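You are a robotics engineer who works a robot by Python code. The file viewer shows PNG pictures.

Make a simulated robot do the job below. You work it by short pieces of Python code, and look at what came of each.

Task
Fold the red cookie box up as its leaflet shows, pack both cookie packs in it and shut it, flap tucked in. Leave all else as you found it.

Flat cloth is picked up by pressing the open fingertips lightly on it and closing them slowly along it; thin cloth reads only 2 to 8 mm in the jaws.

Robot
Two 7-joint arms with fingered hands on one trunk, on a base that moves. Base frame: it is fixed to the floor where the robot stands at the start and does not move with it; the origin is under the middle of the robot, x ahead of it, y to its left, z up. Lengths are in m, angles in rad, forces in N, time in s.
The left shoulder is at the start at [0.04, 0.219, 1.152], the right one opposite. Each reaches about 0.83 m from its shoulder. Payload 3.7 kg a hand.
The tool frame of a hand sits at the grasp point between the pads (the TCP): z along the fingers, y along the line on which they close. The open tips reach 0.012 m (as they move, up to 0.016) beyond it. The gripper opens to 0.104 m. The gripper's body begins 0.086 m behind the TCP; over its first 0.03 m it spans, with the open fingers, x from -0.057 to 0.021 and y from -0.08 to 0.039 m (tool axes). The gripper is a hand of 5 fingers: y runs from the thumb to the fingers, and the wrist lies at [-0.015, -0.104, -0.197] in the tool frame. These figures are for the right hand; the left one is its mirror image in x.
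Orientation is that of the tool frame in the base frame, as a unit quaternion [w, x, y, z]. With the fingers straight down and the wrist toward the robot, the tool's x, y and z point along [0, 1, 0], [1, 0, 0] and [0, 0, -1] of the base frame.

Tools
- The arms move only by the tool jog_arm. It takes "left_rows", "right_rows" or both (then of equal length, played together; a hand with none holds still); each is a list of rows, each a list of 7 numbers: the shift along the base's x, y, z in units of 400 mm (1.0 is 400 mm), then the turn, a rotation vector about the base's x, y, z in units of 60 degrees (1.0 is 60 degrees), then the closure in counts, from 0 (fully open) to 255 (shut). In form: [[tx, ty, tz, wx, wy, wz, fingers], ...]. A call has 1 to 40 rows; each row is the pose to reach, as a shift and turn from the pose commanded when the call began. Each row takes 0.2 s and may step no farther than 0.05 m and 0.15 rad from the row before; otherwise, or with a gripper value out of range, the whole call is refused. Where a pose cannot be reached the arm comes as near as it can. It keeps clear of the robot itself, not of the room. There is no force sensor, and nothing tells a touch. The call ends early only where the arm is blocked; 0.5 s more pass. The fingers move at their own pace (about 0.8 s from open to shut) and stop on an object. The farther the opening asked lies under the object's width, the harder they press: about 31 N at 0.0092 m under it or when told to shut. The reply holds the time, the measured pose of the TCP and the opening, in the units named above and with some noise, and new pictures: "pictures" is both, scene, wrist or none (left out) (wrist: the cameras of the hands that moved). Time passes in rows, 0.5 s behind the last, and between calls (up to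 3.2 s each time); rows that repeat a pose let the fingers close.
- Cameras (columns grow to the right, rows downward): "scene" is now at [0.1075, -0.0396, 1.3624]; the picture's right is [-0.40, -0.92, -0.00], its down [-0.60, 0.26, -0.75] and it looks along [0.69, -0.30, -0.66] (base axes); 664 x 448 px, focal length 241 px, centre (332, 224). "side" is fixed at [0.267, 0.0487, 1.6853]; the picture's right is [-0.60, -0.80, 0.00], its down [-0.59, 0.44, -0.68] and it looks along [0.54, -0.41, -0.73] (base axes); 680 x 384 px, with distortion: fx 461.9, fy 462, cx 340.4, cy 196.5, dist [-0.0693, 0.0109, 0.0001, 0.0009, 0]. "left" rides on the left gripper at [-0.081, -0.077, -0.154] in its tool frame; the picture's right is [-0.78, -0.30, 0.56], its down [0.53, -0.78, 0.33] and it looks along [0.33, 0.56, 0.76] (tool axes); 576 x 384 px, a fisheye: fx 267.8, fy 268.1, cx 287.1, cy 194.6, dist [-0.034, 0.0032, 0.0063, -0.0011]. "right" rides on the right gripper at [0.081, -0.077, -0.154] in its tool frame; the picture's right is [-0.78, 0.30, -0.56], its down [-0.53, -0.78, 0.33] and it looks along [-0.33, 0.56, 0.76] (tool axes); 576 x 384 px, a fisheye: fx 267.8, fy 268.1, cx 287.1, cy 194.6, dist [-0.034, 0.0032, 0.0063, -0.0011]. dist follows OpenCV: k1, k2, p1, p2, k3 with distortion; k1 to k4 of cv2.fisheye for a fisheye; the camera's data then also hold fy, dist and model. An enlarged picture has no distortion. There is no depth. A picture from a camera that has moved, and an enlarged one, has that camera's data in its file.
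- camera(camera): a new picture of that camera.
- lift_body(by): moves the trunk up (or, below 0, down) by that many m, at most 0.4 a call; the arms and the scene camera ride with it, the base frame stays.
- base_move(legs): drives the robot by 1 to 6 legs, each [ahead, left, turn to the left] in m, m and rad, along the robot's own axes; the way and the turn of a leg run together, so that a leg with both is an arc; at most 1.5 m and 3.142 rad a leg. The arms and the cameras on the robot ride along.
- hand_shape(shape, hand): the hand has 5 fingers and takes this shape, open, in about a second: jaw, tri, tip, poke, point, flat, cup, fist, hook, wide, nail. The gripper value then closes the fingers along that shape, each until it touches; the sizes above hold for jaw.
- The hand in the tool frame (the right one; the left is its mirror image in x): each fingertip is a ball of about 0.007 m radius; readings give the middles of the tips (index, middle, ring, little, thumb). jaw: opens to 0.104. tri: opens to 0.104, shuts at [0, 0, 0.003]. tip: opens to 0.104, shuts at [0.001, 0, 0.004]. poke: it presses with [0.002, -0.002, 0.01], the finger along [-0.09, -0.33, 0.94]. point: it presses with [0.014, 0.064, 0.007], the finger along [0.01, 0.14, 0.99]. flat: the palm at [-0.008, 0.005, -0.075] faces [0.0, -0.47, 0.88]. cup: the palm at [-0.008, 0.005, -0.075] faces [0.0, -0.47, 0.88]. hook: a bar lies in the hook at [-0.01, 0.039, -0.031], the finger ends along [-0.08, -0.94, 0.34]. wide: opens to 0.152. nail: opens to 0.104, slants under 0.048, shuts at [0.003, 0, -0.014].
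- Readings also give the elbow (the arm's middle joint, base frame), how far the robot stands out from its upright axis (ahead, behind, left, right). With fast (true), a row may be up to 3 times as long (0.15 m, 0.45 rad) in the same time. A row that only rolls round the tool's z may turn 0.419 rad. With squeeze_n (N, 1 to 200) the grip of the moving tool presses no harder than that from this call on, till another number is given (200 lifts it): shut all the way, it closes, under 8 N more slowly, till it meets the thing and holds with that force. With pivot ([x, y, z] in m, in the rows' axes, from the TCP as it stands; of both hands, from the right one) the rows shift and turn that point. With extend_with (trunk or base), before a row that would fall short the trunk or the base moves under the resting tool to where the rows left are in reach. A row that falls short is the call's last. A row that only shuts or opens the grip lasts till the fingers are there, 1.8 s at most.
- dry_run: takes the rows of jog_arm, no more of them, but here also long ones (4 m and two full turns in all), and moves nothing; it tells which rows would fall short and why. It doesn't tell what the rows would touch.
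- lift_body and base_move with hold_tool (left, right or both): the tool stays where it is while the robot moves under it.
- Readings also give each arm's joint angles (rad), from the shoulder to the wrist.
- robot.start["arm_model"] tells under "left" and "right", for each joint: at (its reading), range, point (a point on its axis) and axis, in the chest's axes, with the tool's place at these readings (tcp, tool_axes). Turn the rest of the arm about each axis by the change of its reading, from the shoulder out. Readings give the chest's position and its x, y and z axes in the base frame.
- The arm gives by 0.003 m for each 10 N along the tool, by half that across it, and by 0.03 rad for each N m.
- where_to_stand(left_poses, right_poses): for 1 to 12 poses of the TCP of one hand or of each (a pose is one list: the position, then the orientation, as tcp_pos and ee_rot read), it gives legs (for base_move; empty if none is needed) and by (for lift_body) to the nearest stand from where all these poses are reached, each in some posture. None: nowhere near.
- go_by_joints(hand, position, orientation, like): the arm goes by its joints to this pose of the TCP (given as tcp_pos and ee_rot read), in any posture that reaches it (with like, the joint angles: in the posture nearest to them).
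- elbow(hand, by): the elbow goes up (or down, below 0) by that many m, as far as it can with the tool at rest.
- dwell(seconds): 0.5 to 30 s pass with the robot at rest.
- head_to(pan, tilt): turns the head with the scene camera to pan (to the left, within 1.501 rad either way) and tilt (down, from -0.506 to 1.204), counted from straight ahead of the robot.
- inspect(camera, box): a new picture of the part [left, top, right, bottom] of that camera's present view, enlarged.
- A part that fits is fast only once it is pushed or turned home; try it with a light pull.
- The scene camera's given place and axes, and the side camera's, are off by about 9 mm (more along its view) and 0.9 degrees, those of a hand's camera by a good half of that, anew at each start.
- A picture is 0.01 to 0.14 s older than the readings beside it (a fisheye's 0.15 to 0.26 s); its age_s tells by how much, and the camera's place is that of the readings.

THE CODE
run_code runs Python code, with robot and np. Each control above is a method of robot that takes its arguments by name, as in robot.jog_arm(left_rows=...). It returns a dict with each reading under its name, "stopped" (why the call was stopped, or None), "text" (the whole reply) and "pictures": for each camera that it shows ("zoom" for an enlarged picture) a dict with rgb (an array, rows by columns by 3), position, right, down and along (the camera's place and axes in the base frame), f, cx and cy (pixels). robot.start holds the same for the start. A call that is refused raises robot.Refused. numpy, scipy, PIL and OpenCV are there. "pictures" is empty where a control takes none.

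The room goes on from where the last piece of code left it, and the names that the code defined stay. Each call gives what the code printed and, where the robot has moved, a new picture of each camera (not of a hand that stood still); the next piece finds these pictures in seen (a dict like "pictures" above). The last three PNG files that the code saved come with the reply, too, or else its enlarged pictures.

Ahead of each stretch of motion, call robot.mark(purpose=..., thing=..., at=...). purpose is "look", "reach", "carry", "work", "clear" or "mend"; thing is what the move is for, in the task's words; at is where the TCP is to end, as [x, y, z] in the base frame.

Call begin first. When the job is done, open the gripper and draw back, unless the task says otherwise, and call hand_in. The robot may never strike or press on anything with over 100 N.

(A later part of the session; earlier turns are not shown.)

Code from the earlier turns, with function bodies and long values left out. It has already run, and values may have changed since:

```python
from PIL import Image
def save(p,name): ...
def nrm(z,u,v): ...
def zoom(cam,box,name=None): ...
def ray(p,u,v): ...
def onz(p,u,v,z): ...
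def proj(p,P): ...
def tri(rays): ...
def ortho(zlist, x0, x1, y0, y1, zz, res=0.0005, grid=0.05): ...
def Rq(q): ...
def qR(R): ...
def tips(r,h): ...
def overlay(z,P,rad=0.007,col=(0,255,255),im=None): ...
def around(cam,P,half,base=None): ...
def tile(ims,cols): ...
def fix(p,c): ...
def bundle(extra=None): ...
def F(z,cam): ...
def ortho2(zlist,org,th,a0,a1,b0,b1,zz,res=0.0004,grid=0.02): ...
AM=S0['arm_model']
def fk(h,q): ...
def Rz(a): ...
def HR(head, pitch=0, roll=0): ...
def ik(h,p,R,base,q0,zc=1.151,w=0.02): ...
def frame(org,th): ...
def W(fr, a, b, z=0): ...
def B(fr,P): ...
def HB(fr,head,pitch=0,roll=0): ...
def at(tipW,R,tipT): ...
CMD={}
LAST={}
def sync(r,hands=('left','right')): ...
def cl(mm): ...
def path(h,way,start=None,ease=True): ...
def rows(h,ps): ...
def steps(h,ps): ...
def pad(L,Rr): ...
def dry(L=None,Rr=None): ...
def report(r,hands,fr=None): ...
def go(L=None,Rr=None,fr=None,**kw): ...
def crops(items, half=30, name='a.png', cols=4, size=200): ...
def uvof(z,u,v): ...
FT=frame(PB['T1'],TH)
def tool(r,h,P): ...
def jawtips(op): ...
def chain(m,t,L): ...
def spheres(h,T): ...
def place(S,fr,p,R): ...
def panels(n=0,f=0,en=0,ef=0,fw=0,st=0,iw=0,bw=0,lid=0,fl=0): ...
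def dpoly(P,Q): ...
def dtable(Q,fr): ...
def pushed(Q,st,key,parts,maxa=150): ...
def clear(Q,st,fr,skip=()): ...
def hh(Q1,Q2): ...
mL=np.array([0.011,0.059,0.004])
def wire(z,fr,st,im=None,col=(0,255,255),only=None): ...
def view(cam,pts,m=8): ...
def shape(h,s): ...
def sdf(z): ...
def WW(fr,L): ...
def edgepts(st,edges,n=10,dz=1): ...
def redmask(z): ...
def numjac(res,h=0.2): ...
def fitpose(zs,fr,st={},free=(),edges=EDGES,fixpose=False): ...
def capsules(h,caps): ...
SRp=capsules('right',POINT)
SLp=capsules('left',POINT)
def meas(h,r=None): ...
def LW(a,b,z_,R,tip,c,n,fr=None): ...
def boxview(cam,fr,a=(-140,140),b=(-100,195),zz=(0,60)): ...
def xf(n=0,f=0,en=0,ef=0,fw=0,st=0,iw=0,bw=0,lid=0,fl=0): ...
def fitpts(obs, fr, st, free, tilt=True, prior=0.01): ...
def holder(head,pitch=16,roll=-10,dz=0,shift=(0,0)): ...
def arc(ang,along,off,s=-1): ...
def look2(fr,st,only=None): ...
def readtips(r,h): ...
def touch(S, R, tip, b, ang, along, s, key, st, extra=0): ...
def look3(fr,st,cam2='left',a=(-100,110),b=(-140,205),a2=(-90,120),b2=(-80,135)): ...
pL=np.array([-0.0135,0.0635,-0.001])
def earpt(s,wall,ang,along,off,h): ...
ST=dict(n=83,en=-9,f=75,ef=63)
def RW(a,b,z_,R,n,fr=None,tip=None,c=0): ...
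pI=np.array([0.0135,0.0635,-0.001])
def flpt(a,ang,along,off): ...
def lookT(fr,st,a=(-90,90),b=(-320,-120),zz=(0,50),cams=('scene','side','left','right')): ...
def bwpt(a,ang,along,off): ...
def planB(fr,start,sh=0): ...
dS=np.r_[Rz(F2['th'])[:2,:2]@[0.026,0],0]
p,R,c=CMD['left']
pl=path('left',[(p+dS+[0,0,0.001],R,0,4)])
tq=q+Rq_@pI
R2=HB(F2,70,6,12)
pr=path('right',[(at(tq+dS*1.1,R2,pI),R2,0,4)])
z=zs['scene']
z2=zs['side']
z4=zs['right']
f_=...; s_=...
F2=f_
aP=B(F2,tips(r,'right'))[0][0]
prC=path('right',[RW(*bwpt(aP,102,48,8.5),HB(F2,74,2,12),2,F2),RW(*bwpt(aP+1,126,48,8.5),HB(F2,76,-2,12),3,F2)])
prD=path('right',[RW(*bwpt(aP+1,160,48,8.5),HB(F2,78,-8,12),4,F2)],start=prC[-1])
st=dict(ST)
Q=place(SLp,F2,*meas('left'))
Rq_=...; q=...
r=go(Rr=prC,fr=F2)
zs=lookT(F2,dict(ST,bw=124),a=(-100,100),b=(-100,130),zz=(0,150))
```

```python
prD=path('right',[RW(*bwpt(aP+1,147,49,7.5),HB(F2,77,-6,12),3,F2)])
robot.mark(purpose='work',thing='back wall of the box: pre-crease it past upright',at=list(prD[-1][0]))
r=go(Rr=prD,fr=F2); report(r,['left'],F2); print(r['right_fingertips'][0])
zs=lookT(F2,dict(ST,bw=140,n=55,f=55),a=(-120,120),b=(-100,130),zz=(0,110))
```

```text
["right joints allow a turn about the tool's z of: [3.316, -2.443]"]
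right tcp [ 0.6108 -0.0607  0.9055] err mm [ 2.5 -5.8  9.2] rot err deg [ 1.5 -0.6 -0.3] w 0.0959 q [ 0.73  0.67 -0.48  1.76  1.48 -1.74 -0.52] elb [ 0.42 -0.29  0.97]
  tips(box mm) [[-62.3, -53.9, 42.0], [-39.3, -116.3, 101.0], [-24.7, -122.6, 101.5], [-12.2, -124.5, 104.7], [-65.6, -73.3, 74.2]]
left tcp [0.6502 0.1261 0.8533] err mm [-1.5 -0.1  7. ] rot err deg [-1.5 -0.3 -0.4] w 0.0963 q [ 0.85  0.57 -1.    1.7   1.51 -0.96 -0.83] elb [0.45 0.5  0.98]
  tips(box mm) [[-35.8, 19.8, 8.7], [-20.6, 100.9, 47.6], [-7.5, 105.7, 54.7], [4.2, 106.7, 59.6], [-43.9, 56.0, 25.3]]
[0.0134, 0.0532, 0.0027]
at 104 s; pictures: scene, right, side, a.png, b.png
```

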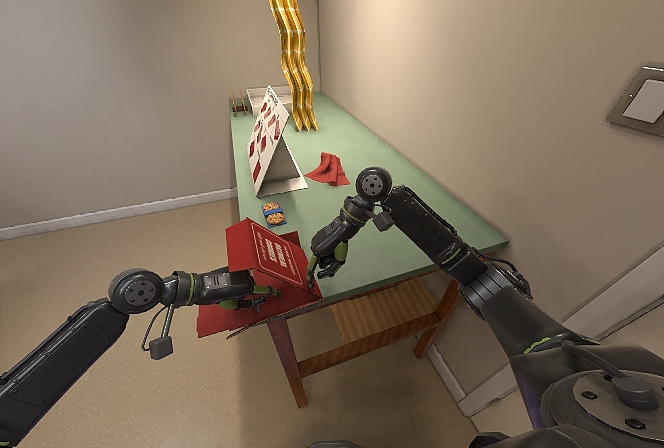

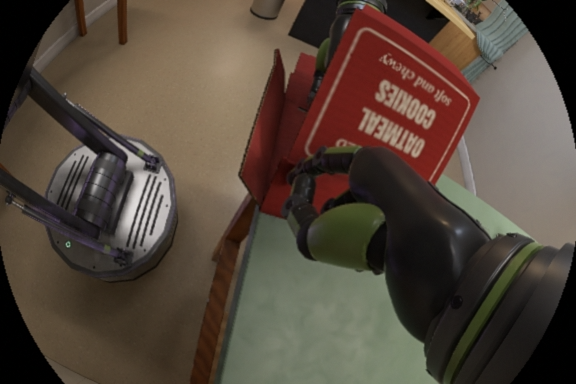

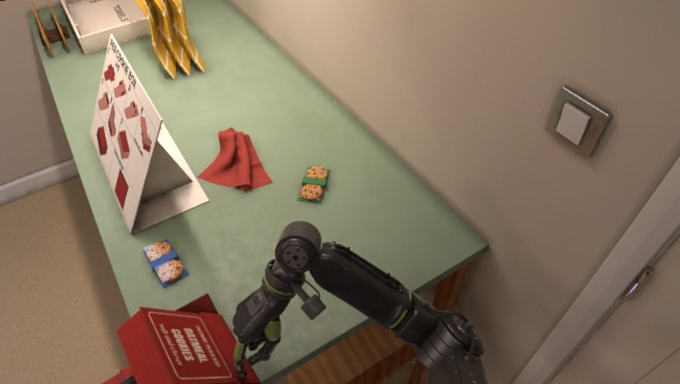

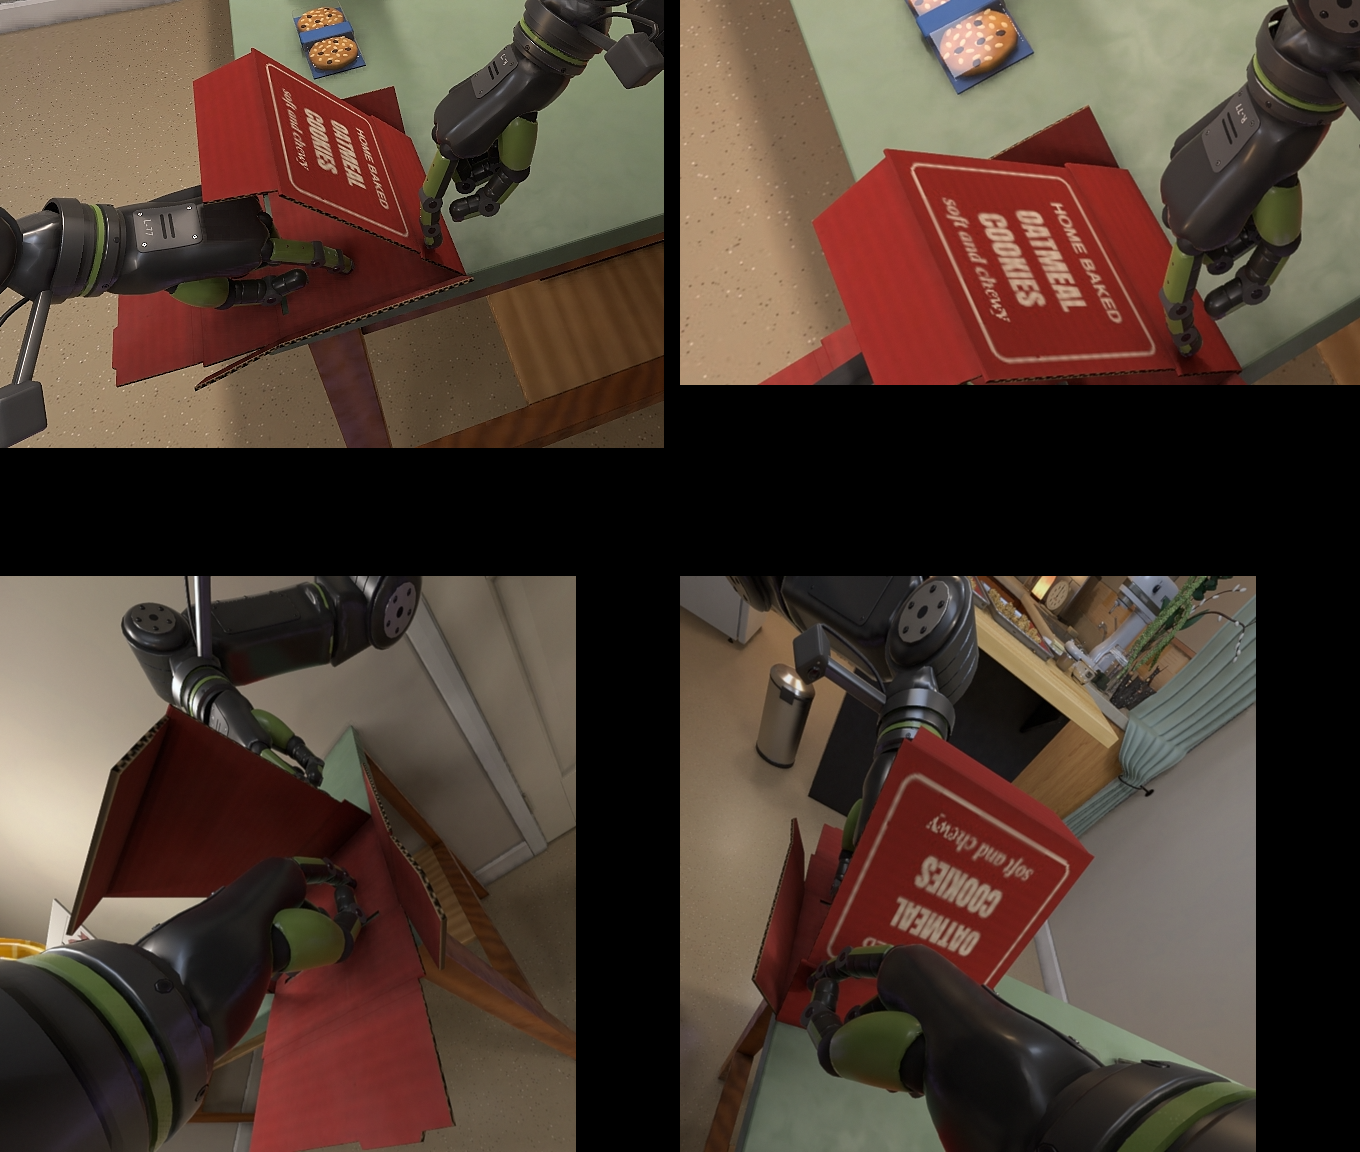

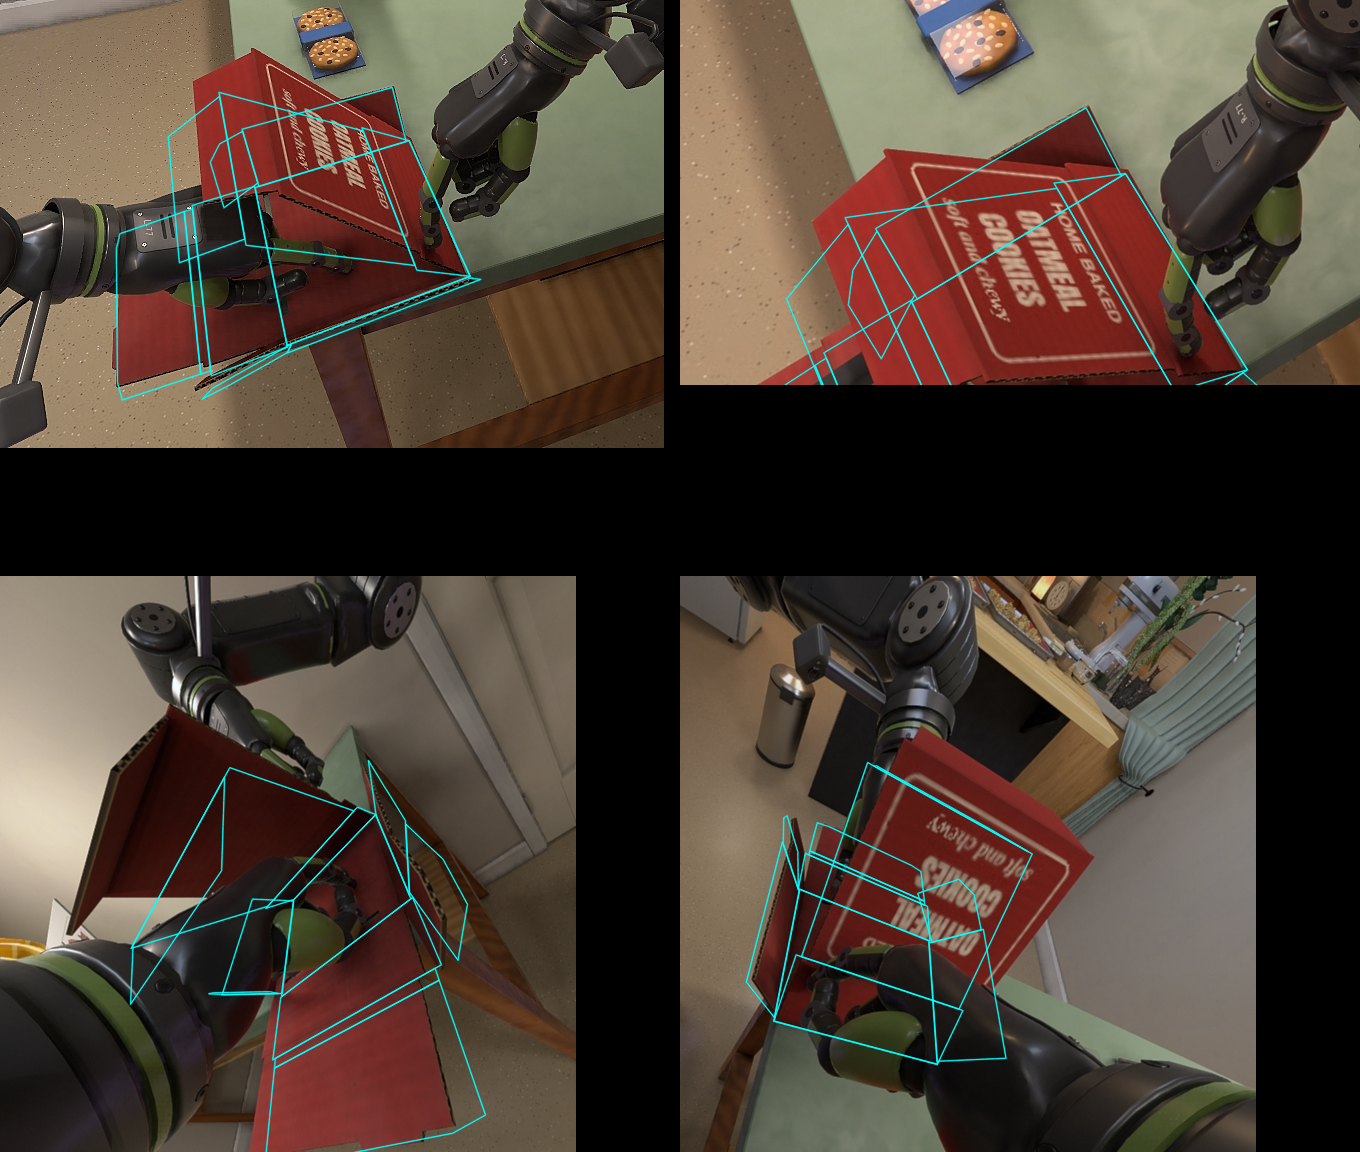

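```python
z=zs['scene'];z2=zs['side'];z3=zs['left'];z4=zs['right']
f_,s_=fitpts([(z,(394,87),'f',(137,-72,1)),(z,(117,386),'iw',(-76,188.5,2)),(z,(472,278),'n',(-137,-72,1)),(z,(251,48),'lid',(77,-269,1)),(z,(193,82),'fl',(60.5,-316,1)),(z,(203,203),'fl',(-60.5,-316,1)),(z,(195,388),'en',(-125,130,1)),
 (z2,(884-680,150),'lid',(77,-269,1)),(z2,(813-680,221),'fl',(60.5,-316,1)),(z2,(1088-680,107),'f',(137,-72,1)),(z2,(1066-680,163),'bw',(81.5,-131,1)),(z2,(1178-680,375),'bw',(-81.5,-131,1)),
 (z4,(1094-680,857-576),'lid',(77,-269,0)),(z4,(752-680,979-576),'n',(-137,-72,1)),(z4,(777-680,1018-576),'base',(-82,-75,0))],F2,dict(ST,bw=124,n=56,f=56,lid=0),['fl','f','n','bw','lid'],tilt=False)
F2=f_
pr=path('right',[RW(*bwpt(aP,118,49,9),HB(F2,76,-2,12),2,F2),RW(*bwpt(aP,85,49,10),HB(F2,74,6,10),3,F2),RW(*bwpt(aP-2,48,49,12),HB(F2,66,18,5),3,F2)])
robot.mark(purpose='clear',thing='back wall of the box',at=list(pr[-1][0]))
r=go(Rr=pr,fr=F2)
zs=lookT(F2,dict(ST,bw=62,n=65,f=60),a=(-120,120),b=(-180,130),zz=(0,150))
```

```text
shift [ 4.8  0.7 -0. ] rot [ 0.   0.  -1.8] yaw -2.3 table frame [ 78.3 -84.3] {'fl': 61.7, 'f': 61.9, 'n': 55.4, 'bw': 126.7, 'lid': 0.3} res [1.6 0.4 1.1 0.8 0.3 0.5 0.6 1.  1.6 1.5 1.2 0.6 1.8 1.2 0.7]
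["right joints allow a turn about the tool's z of: [1.92, -2.793]"]
right tcp [ 0.5921 -0.1247  0.8693] err mm [1.7 0.2 2. ] rot err deg [-0.  -0.1 -0.3] w 0.0001 q [ 0.07  0.83  0.05  1.92  1.64 -1.28 -0.81] elb [ 0.27 -0.33  0.94]
  tips(box mm) [[-64.7, -117.3, 29.9], [-74.3, -204.8, 61.5], [-62.0, -214.8, 62.6], [-51.5, -220.9, 67.1], [-83.1, -150.3, 47.0]]
at 107 s; pictures: scene, right, left, side, a.png, b.png
```

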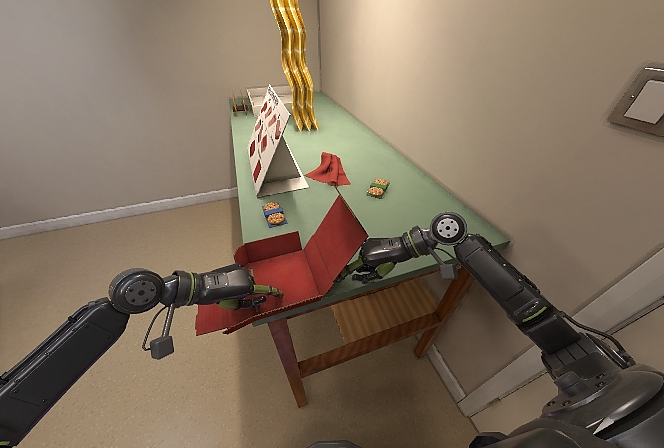

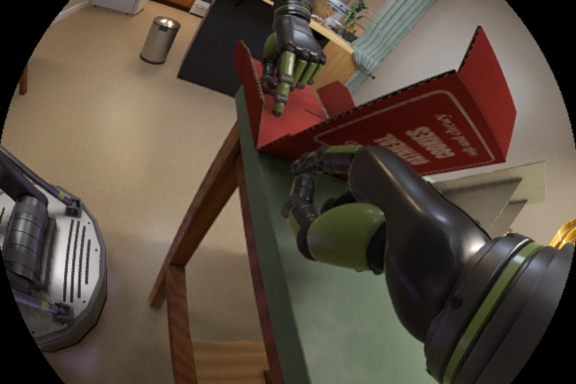

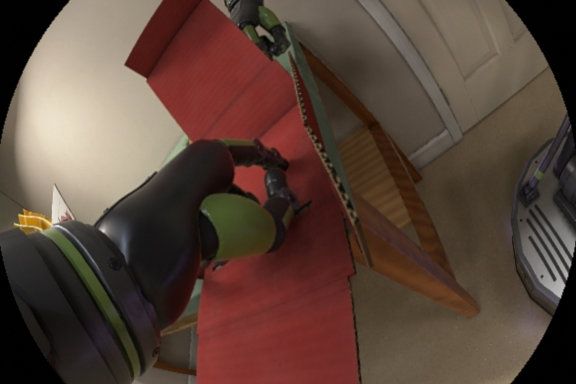

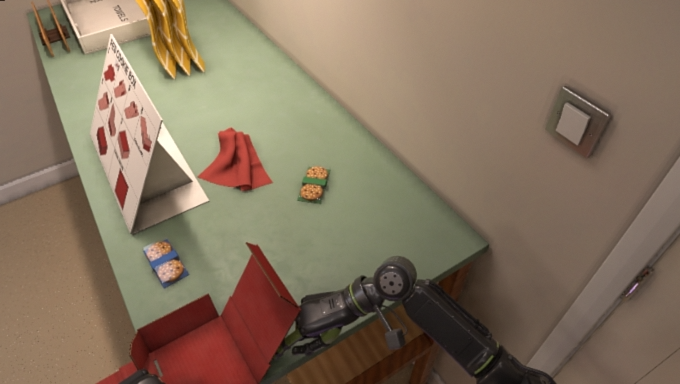

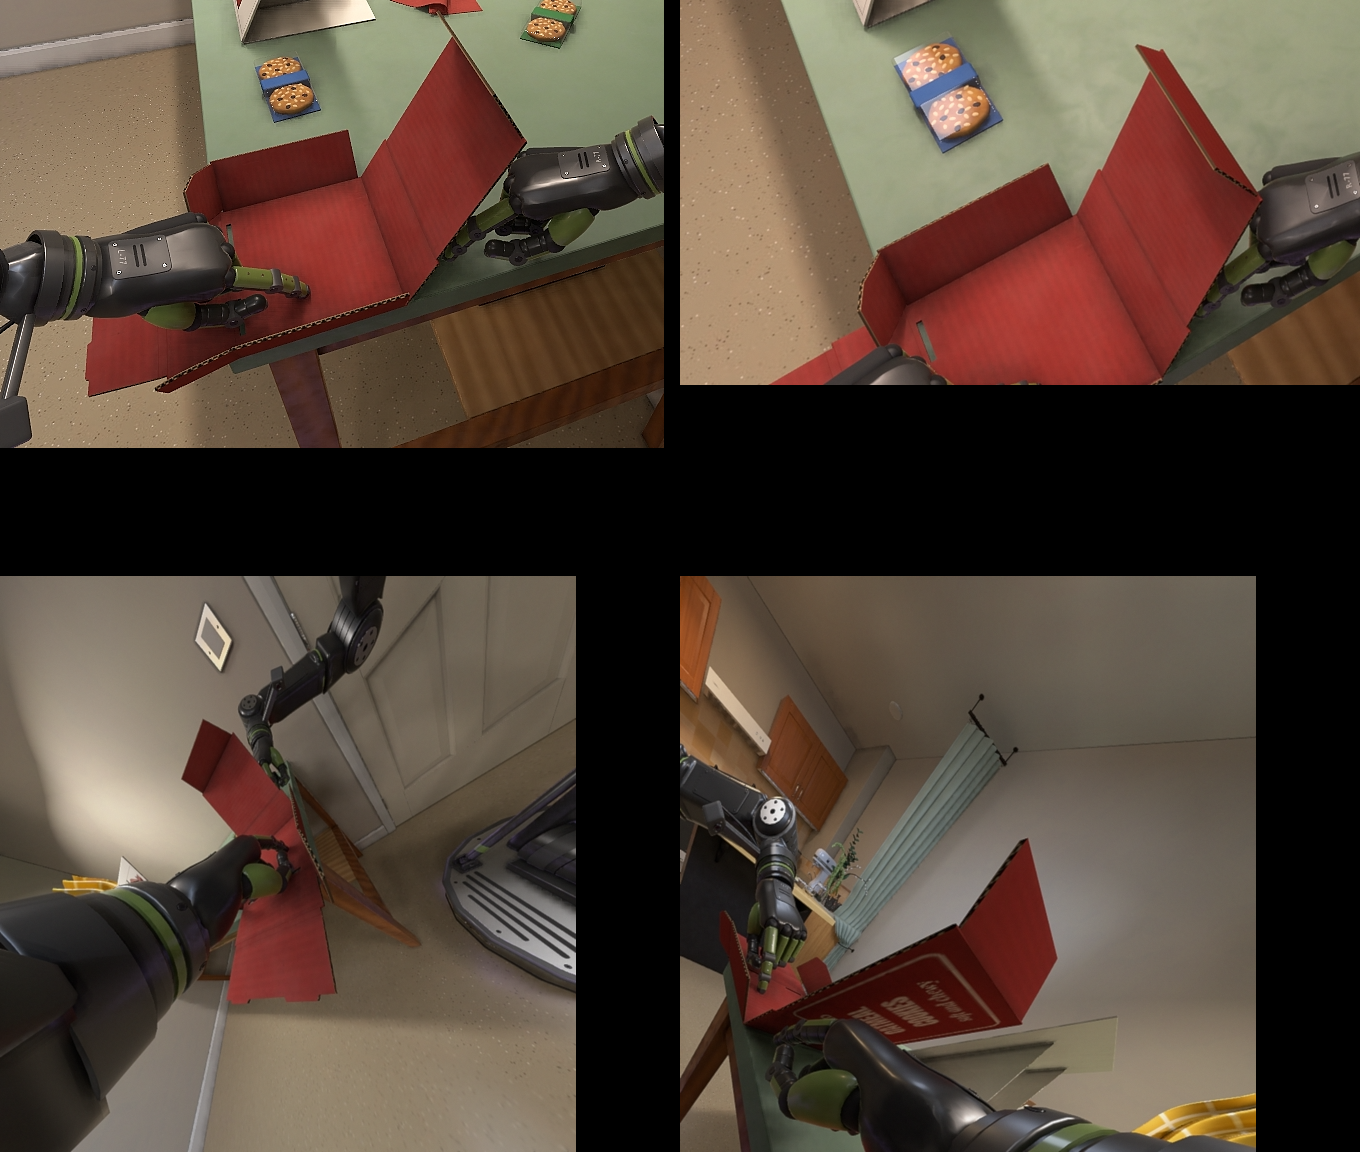

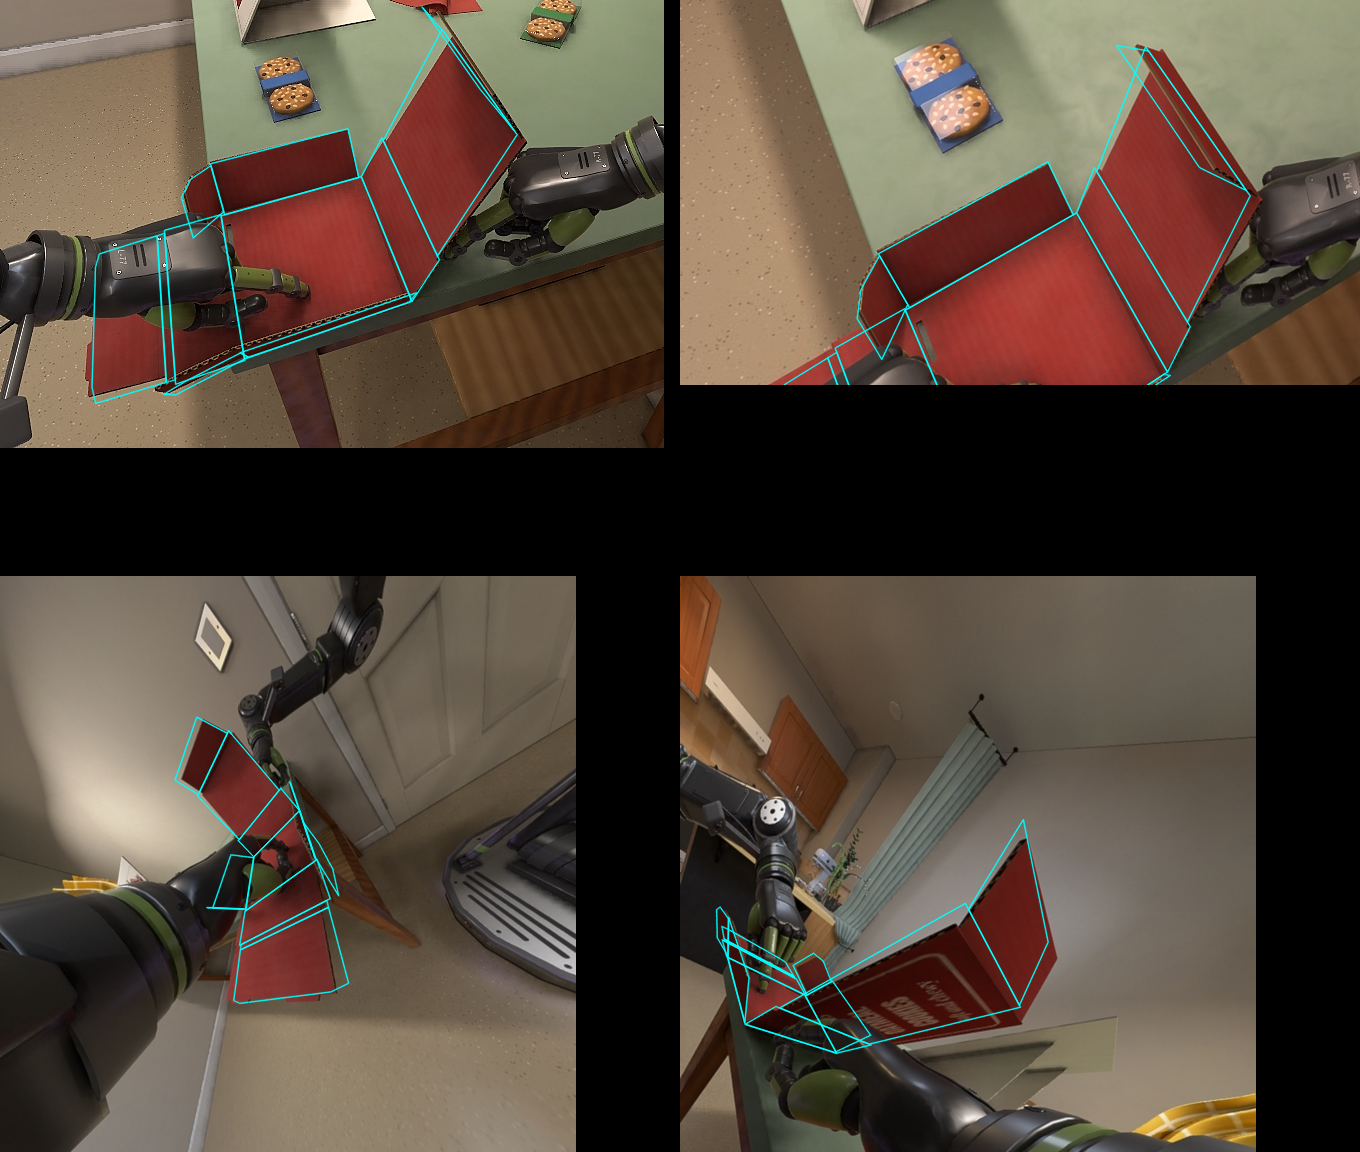

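```python
z=zs['scene'];z2=zs['side'];z3=zs['left'];z4=zs['right']
f_,s_=fitpts([(z,(347,130),'f',(137,-72,1)),(z,(211,162),'f',(137,70,1)),(z,(89,396),'iw',(-76,188.5,2)),(z,(409,294),'n',(-137,-72,1)),(z,(526,142),'lid',(-77,-269,1)),(z,(156,390),'en',(-125,130,1)),(z,(361,178),'base',(81,-73.5,2)),(z,(385,140),'bw',(81.5,-131,1)),(z,(184,190),'ef',(125,130,1)),
 (z2,(1161-680,49),'lid',(77,-269,1)),(z2,(1138-680,46),'fl',(60.5,-316,1)),(z2,(1215-680,169),'fl',(-60.5,-316,1)),(z2,(1260-680,198),'lid',(-77,-269,1)),(z2,(1047-680,164),'f',(137,-72,1)),(z2,(877-680,252),'f',(137,70,1)),(z2,(1100-680,170),'bw',(81.5,-131,1)),(z2,(1190-680,329),'bw',(-81.5,-131,1)),(z2,(920-680,321),'base',(63,66.6,2)),
 (z4,(1022-680,1024-576),'lid',(77,-269,0)),(z4,(1026-680,839-576),'fl',(-60.5,-316,1)),(z4,(746-680,1024-576),'base',(-82,-75,0))],F2,dict(ST,bw=58,n=65,f=60,lid=0),['fl','f','n','bw','lid','ef','en'],tilt=False)
F2=f_; ST.update(s_)
print(clear(place(SRp,F2,*meas('right')),ST,F2)); print(B(F2,tips(r,'left'))[0],r['right_fingertips'][0])
za=view('right',[W(F2,a,b,z_) for a in(-80,-20) for b in(-190,-100) for z_ in (30,110)]); zb=view('scene',[W(F2,a,b,z_) for a in(-80,-50) for b in(-190,-100) for z_ in (30,110)])
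Image.fromarray(tile([za['rgb'],zb['rgb']],2)).save('a.png')
```

```text
shift [ 0.7  2.7 -0. ] rot [ 0.   0.  -1.5] yaw -3.8 table frame [ 78.9 -81.6] {'fl': 62.5, 'f': 57.5, 'n': 66.5, 'bw': 57.2, 'lid': 0.7, 'ef': 68.1, 'en': -9.5} res [1.5 1.4 1.3 0.8 1.  0.7 2.  0.8 1.3 1.4 1.8 1.  2.2 2.1 2.1 1.7 0.9 1.1 1.7 2.2 5.2]
{'bw': (13, 0), 'lid': (11, 0)}
[-41.5093  12.3834   8.7219] [0.0142, 0.0618, 0.0001]
at 107 s; pictures: a.png
```

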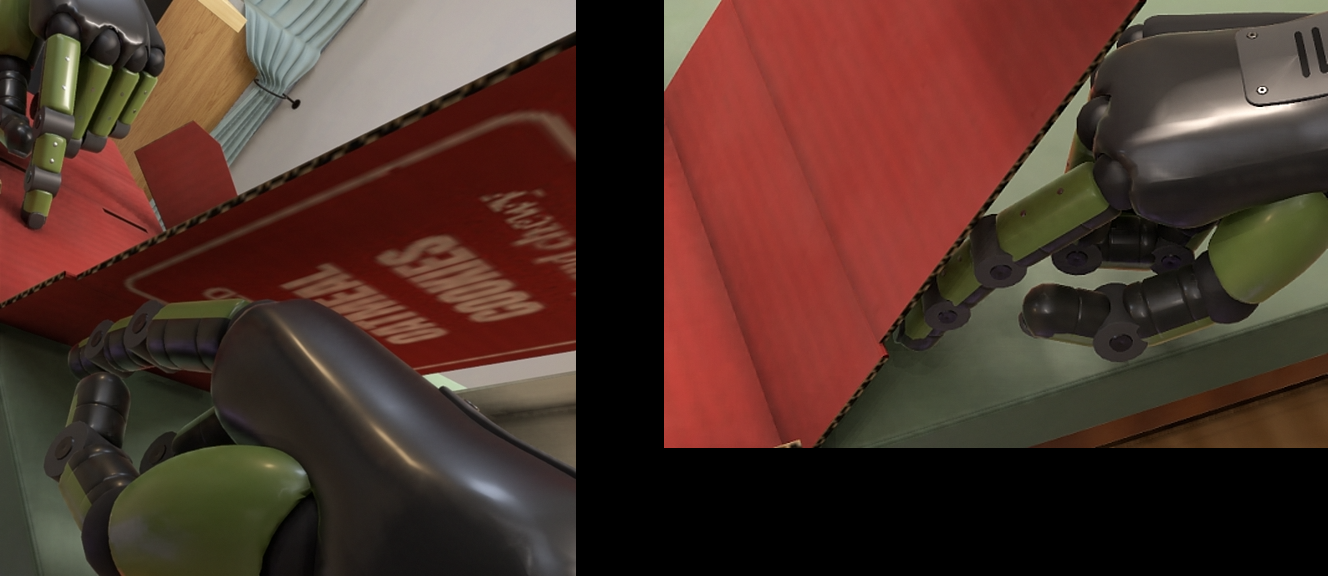

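```python
ST=dict(n=66,f=58.5,en=-9,ef=67,bw=57,lid=0,fl=62)
RH2=HB(F2,18,-12,0)
pr=path('right',[RW(-98,-122,32,HB(F2,52,14,0),3,F2),RW(-104,-98,52,HB(F2,36,0,0),4,F2),RW(-82,-52,78,HB(F2,22,-14,0),4,F2),RW(-10,-26,62,HB(F2,18,-14,0),4,F2),RW(8,-24,20,RH2,3,F2),RW(8,-24,2,RH2,2,F2)])
Re=HB(F2,-60,-14,0)
pl=path('left',[LW(-40,16,32,HB(F2,-85,13,8),pL,0,2,F2),LW(-20,80,62,HB(F2,-76,2,4),pL,0,4,F2),LW(25,118,62,HB(F2,-64,-10,0),pL,0,4,F2),LW(*earpt(1,58,67,47,20,33),Re,pL,0,4,F2)])
d,n=pad(pl,pr)
for (p_,R_,c),(q,Rq_,_) in zip(d['left'],d['right']):
    Q=place(SLp,F2,p_,R_); QH=place(SRp,F2,q,Rq_); print('L',clear(Q,ST,F2),hh(Q,QH),'R',clear(QH,ST,F2),np.round(q+Rq_@[-0.015,-0.104,-0.197],2))
QH=place(SRp,F2,pr[-1][0]+[0,0,0.007],pr[-1][1]); print(clear(QH,dict(ST,n=95,f=95),F2))
pl3=path('left',[LW(*earpt(1,wall,ang,46,8.5,33),Re,pL,0,2,F2) for ang,wall in ((95,58),(125,56),(153,54))],start=pl[-1])
st=dict(ST,f=56)
for p_,R_,c in pl3:
    Q=place(SLp,F2,p_,R_); print(np.round(B(F2,p_+R_@pL)),pushed(Q,st,'ef',['ef'],179),clear(Q,st,F2),hh(Q,QH))
dry(d['left']+pl3,pr);
```

```text
L {'base': (4, 0), 'table': (6, 0)} (125, 0, 0) R {'bw': (13, 0), 'lid': (12, 0)} [ 0.52 -0.27  1.02]
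L {} (133, 0, 0) R {'bw': (14, 0), 'lid': (15, 0)} [ 0.48 -0.26  1.03]
L {} (147, 0, 0) R {} [ 0.45 -0.24  1.04]
L {} (165, 0, 0) R {} [ 0.44 -0.22  1.05]
L {} (181, 0, 0) R {} [ 0.44 -0.2   1.07]
L {} (192, 0, 0) R {} [ 0.44 -0.18  1.09]
L {} (199, 0, 0) R {'lid': (10, 3)} [ 0.44 -0.15  1.11]
L {} (202, 0, 0) R {'n': (10, 0), 'lid': (9, 5)} [ 0.45 -0.13  1.13]
L {} (201, 0, 0) R {'n': (11, 0)} [ 0.47 -0.1   1.15]
L {} (197, 0, 0) R {} [ 0.48 -0.08  1.16]
L {} (186, 7, 7) R {} [ 0.49 -0.06  1.17]
L {'ef': (10, 0)} (168, 7, 7) R {} [ 0.5  -0.05  1.17]
L {'ef': (7, 0)} (146, 7, 7) R {} [ 0.53 -0.04  1.16]
L {'ef': (7, 0)} (126, 7, 7) R {} [ 0.55 -0.03  1.16]
L {'ef': (7, 0)} (115, 7, 7) R {} [ 0.56 -0.03  1.15]
L {'ef': (7, 0)} (111, 7, 7) R {} [ 0.57 -0.03  1.14]
L {'ef': (7, 0)} (110, 7, 7) R {} [ 0.57 -0.03  1.12]
L {'ef': (7, 0)} (112, 7, 7) R {'base': (11, 0), 'table': (13, 0)} [ 0.57 -0.03  1.11]
L {'ef': (7, 0)} (114, 7, 7) R {'base': (-1, 0), 'bw': (10, 3), 'lid': (10, 3), 'table': (1, 0)} [ 0.57 -0.03  1.09]
L {'ef': (7, 0)} (116, 7, 7) R {'base': (-7, 0), 'bw': (7, 3), 'lid': (8, 3), 'table': (-5, 0)} [ 0.57 -0.03  1.09]
{'base': (0, 0), 'bw': (10, 3), 'lid': (11, 3), 'table': (2, 0)}
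[64. 94. 51.] 76 {'ef': (1, 0)} (102, 7, 7)
[59. 74. 54.] 97 {'ef': (1, 0)} (84, 7, 7)
[61. 62. 53.] 110 {'ef': (0, 0)} (74, 7, 7)
[65. 51. 52.] 124 {'ef': (0, 0)} (67, 7, 7)
[72. 39. 48.] 142 {'ef': (0, 0)} (61, 7, 7)
[78. 33. 44.] 154 {'ef': (1, 0)} (60, 7, 7)
left rows 26 max step [0.023 0.09 ]
right rows 26 max step [0.023 0.12 ]
right hand would fall short: row 6, 7, 8, 9 (row 6: joint 4 at its end (1 is at the shoulder); short by 0.004 m and 0.017 rad; another posture of the arm reaches the last pose; with extend_with the robot looks for a place from which the rows are in reach)
left fingertips at the last pose, as now bent (base frame): [[0.756, 0.079, 0.904], [0.754, 0.138, 0.977], [0.766, 0.146, 0.983], [0.778, 0.151, 0.986], [0.743, 0.1, 0.938]]
right fingertips at the last pose, as now bent (base frame): [[0.681, 0.026, 0.862], [0.633, -0.01, 0.933], [0.634, -0.026, 0.937], [0.638, -0.037, 0.942], [0.656, 0.024, 0.895]]
at 107 s; pictures: scene, side
```

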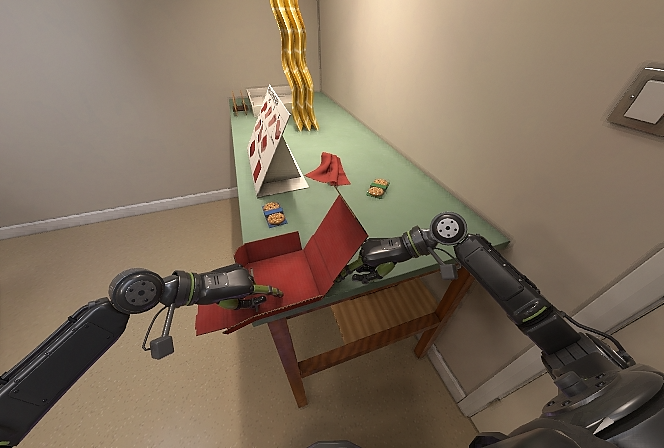

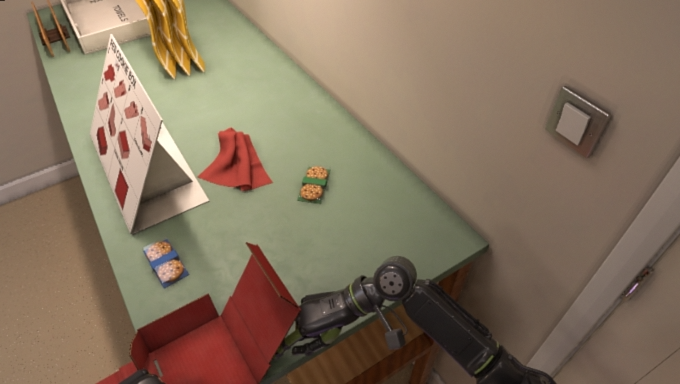

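```python
zs=lookT(F2,ST,a=(-140,140),b=(-260,200),zz=(0,80))
print(LAST['r']['text'])
```

```text
clock: 106.5
left_tcp_pos: [0.651, 0.1271, 0.8532]
left_ee_rot: [0.133, 0.988, 0.007, 0.072]
left_width: 0.0001
left_shape: point
left_fingertips: [[-0.0138, 0.0632, -0.0004], [0.0104, -0.0073, -0.057], [0.0245, -0.0101, -0.0631], [0.0368, -0.0098, -0.0663], [-0.0175, 0.0302, -0.0274]]
left_joint angles: [0.852, 0.565, -1.007, 1.696, 1.503, -0.958, -0.827]
left_elbow: [0.4443, 0.4966, 0.9768]
right_tcp_pos: [0.5921, -0.1247, 0.8693]
right_ee_rot: [-0.005, 0.234, 0.959, 0.162]
right_width: 0.0001
right_shape: point
right_fingertips: [[0.0142, 0.0618, 0.0001], [-0.0102, -0.0073, -0.058], [-0.0254, -0.0104, -0.0615], [-0.0371, -0.0099, -0.0672], [0.0189, 0.0312, -0.0275]]
right_joint angles: [0.068, 0.833, 0.047, 1.916, 1.642, -1.285, -0.806]
right_elbow: [0.2686, -0.3348, 0.9406]
right joints allow a turn about the tool's z of: [1.92, -2.793]
trunk travel left (down, up): [-0.389, 0.083]
robot x, y, heading: [0.1909, 0.123, 0.005]
stands out: [0.51, 0.352, 0.452, 0.528]
chest position: [0.1908, 0.121, 1.1505]
chest axes: [[1.0, 0.0032, -0.0006], [-0.0032, 1.0, 0.0002], [0.0006, -0.0001, 1.0]]
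head pan, tilt: [-0.414, 0.716]
at 107 s; pictures: a.png, b.png
```

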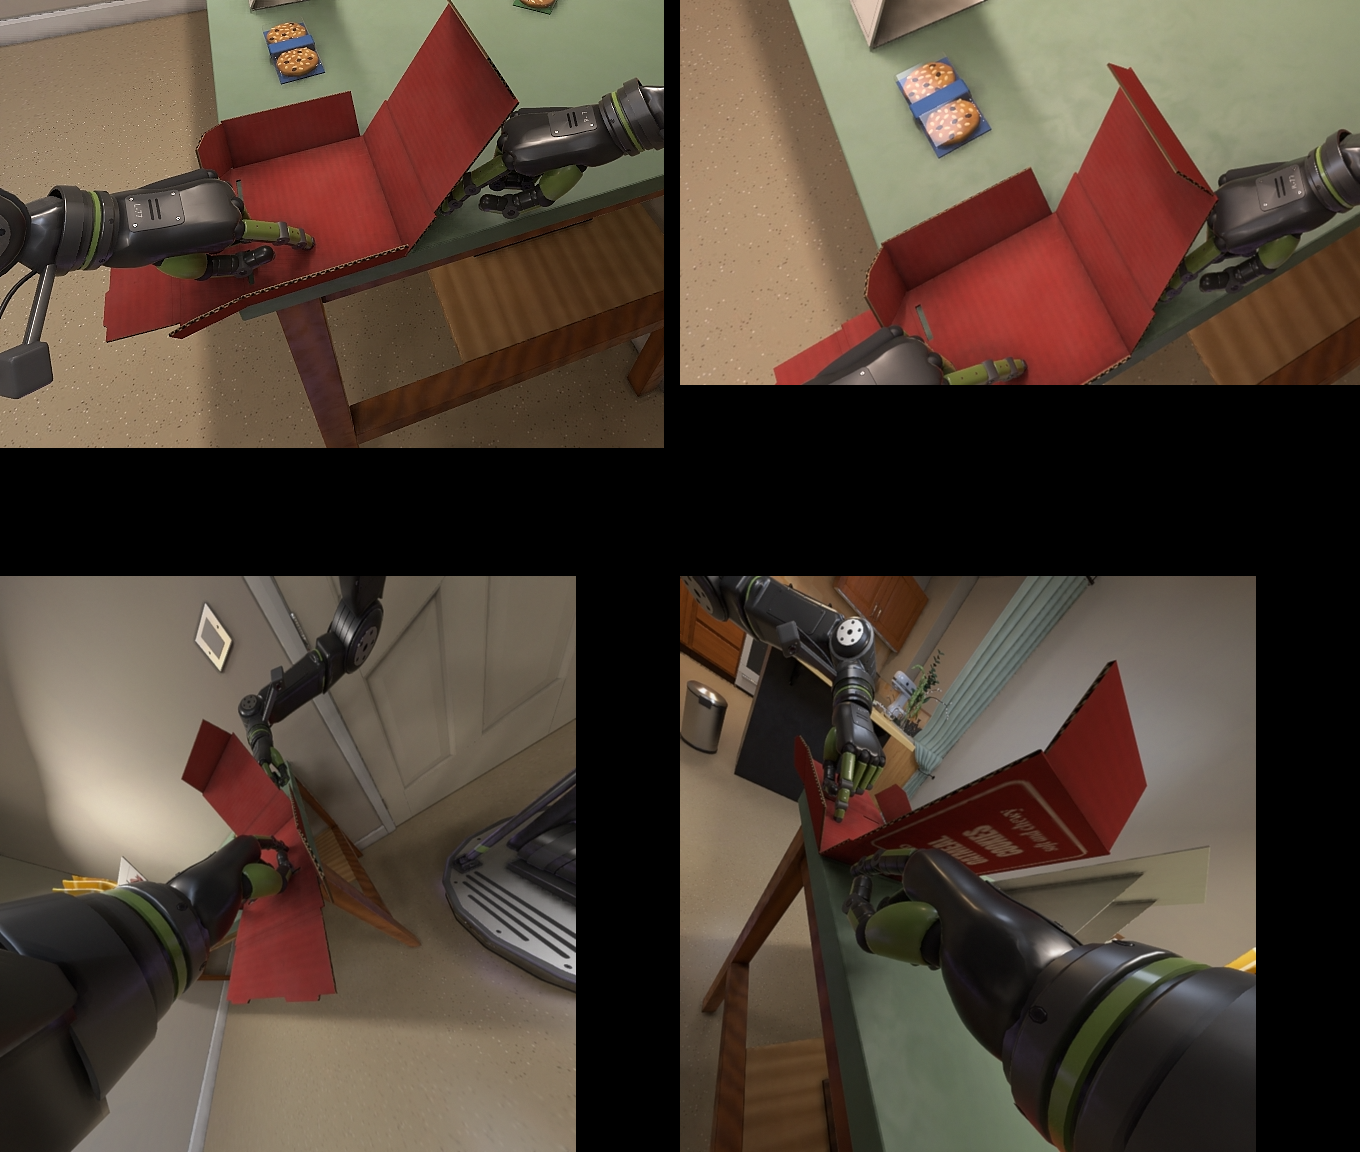

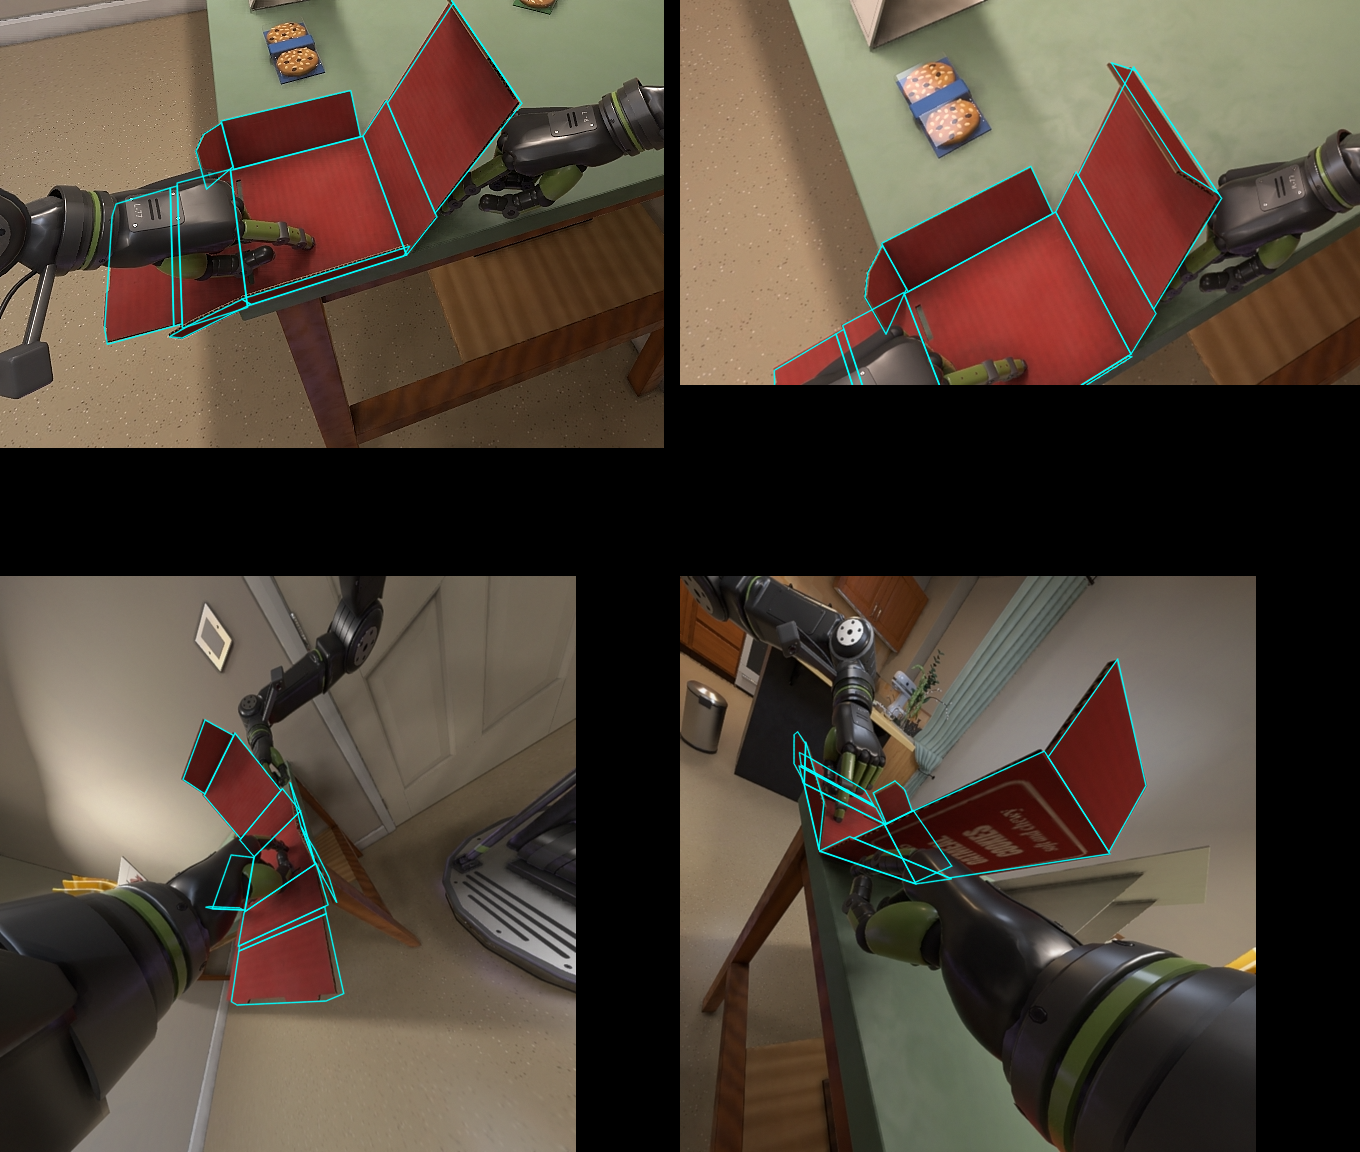

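```python
def desc(P,h,tip,fr):
    for i,(p,R,c) in enumerate(P):
        print(i,np.round(B(fr,p+R@tip),0),round(c))
print(pI,pL,mL)
print('pl');desc(pl,'left',pL,F2)
print('pl3');desc(pl3,'left',pL,F2)
```

```text
[ 0.0135  0.0635 -0.001 ] [-0.0135  0.0635 -0.001 ] [0.011 0.059 0.004]
pl
0 [-40.  13.  14.] 0
1 [-40.  16.  32.] 0
2 [-38.  26.  43.] 0
3 [-33.  44.  52.] 0
4 [-27.  64.  59.] 0
5 [-20.  80.  62.] 0
6 [-11.  92.  63.] 0
7 [  1. 104.  64.] 0
8 [ 13. 113.  63.] 0
9 [ 25. 118.  62.] 0
10 [ 38. 117.  59.] 0
11 [ 52. 113.  54.] 0
12 [ 64. 109.  50.] 0
13 [ 69. 107.  48.] 0
pl3
0 [64. 94. 51.] 0
1 [59. 74. 54.] 0
2 [61. 62. 53.] 0
3 [65. 51. 52.] 0
4 [72. 39. 48.] 0
5 [78. 33. 44.] 0
at 107 s; pictures: none, as the robot has not moved
```

```python
def reach(h,P,q0=None,base=None,zc=None):
    r=LAST['r']; base=base or r['robot x, y, heading']; zc=zc or r['chest position'][2]
    q=np.array(q0 if q0 is not None else r[h+'_joint angles']); out=[]
    for p,R,c in P:
        q,e,el=ik(h,p,R,base,q,zc); out.append((e*1000,q.copy(),el))
    return out
def chk(P,S,tip,st,fr,other=None,rc=None):
    for i,(p,R,c) in enumerate(P):
        Q=place(S(c) if callable(S) else S,fr,p,R)
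        print(i,np.round(B(fr,p+R@tip)).astype(int),clear(Q,st,fr),'hh',hh(Q,other[min(i,len(other)-1)]) if other is not None else '', (round(rc[i][0],1),np.round(rc[i][1],2).tolist()) if rc else '')
QL=[place(SLp,F2,*meas('left'))]
RH2=HB(F2,22,-10,0)
pr=path('right',[RW(-104,-122,34,HB(F2,60,8,0),2,F2),RW(-116,-100,56,HB(F2,52,-12,0),2,F2),RW(-88,-56,80,HB(F2,38,-22,0),2,F2),RW(-14,-26,62,HB(F2,24,-14,0),3,F2),RW(6,-20,22,RH2,2,F2),RW(6,-20,2,RH2,2,F2)])
chk(pr,SRp,pI,ST,F2,QL,reach('right',pr))
print(steps('right',pr)); print(AM['right']['range'])
```

```text
0 [ -81 -121   31] {'bw': (13, 0), 'lid': (11, 0)} hh (128, 0, 0) (np.float64(0.0), [-0.03, 0.87, 0.11, 2.04, 1.57, -1.26, -0.71])
1 [-104 -122   34] {} hh (137, 0, 0) (np.float64(0.0), [-0.12, 0.91, 0.17, 2.24, 1.41, -1.28, -0.5])
2 [-113 -114   43] {'lid': (4, 5)} hh (136, 0, 0) (np.float64(0.0), [0.09, 0.97, 0.02, 2.35, 1.3, -1.45, -0.2])
3 [-116 -100   56] {'lid': (0, 5)} hh (128, 0, 0) (np.float64(0.0), [0.44, 0.88, -0.23, 2.36, 1.25, -1.77, 0.09])
4 [-105  -78   71] {'n': (13, 0), 'lid': (7, 3)} hh (109, 0, 0) (np.float64(0.0), [0.71, 0.74, -0.43, 2.3, 1.23, -1.99, 0.34])
5 [-88 -56  80] {} hh (88, 0, 0) (np.float64(0.0), [0.93, 0.7, -0.66, 2.23, 1.24, -1.99, 0.57])
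6 [-64 -43  78] {} hh (68, 0, 0) (np.float64(0.0), [0.95, 0.65, -0.71, 2.19, 1.15, -1.98, 0.64])
7 [-35 -33  71] {} hh (54, 0, 0) (np.float64(0.0), [0.93, 0.62, -0.73, 2.14, 1.04, -1.92, 0.68])
8 [-14 -26  62] {} hh (50, 0, 0) (np.float64(0.0), [0.91, 0.61, -0.75, 2.11, 0.95, -1.85, 0.7])
9 [ -1 -22  43] {} hh (47, 0, 0) (np.float64(0.0), [0.86, 0.62, -0.78, 2.09, 0.86, -1.77, 0.7])
10 [  6 -20  22] {'base': (13, 0)} hh (40, 4, 0) (np.float64(0.0), [0.81, 0.62, -0.81, 2.08, 0.79, -1.69, 0.7])
11 [  6 -20   9] {'base': (0, 0), 'bw': (11, 3), 'lid': (11, 3), 'table': (2, 0)} hh (32, 4, 0) (np.float64(0.0), [0.78, 0.63, -0.82, 2.07, 0.76, -1.66, 0.69])
12 [  6 -20   2] {'base': (-7, 0), 'bw': (8, 3), 'lid': (8, 3), 'table': (-5, 0)} hh (29, 4, 0) (np.float64(0.0), [0.77, 0.63, -0.83, 2.07, 0.75, -1.65, 0.69])
(np.float64(0.0354724358910477), 0.1946692878144645)
[[-1.15192, 2.96706], [-0.40143, 2.56563], [-2.56563, 2.56563], [0.03491, 2.51327], [-2.86234, 2.86234], [-2.00713, 2.00713], [-3.00197, 3.00197]]
at 107 s; pictures: none, as the robot has not moved
```

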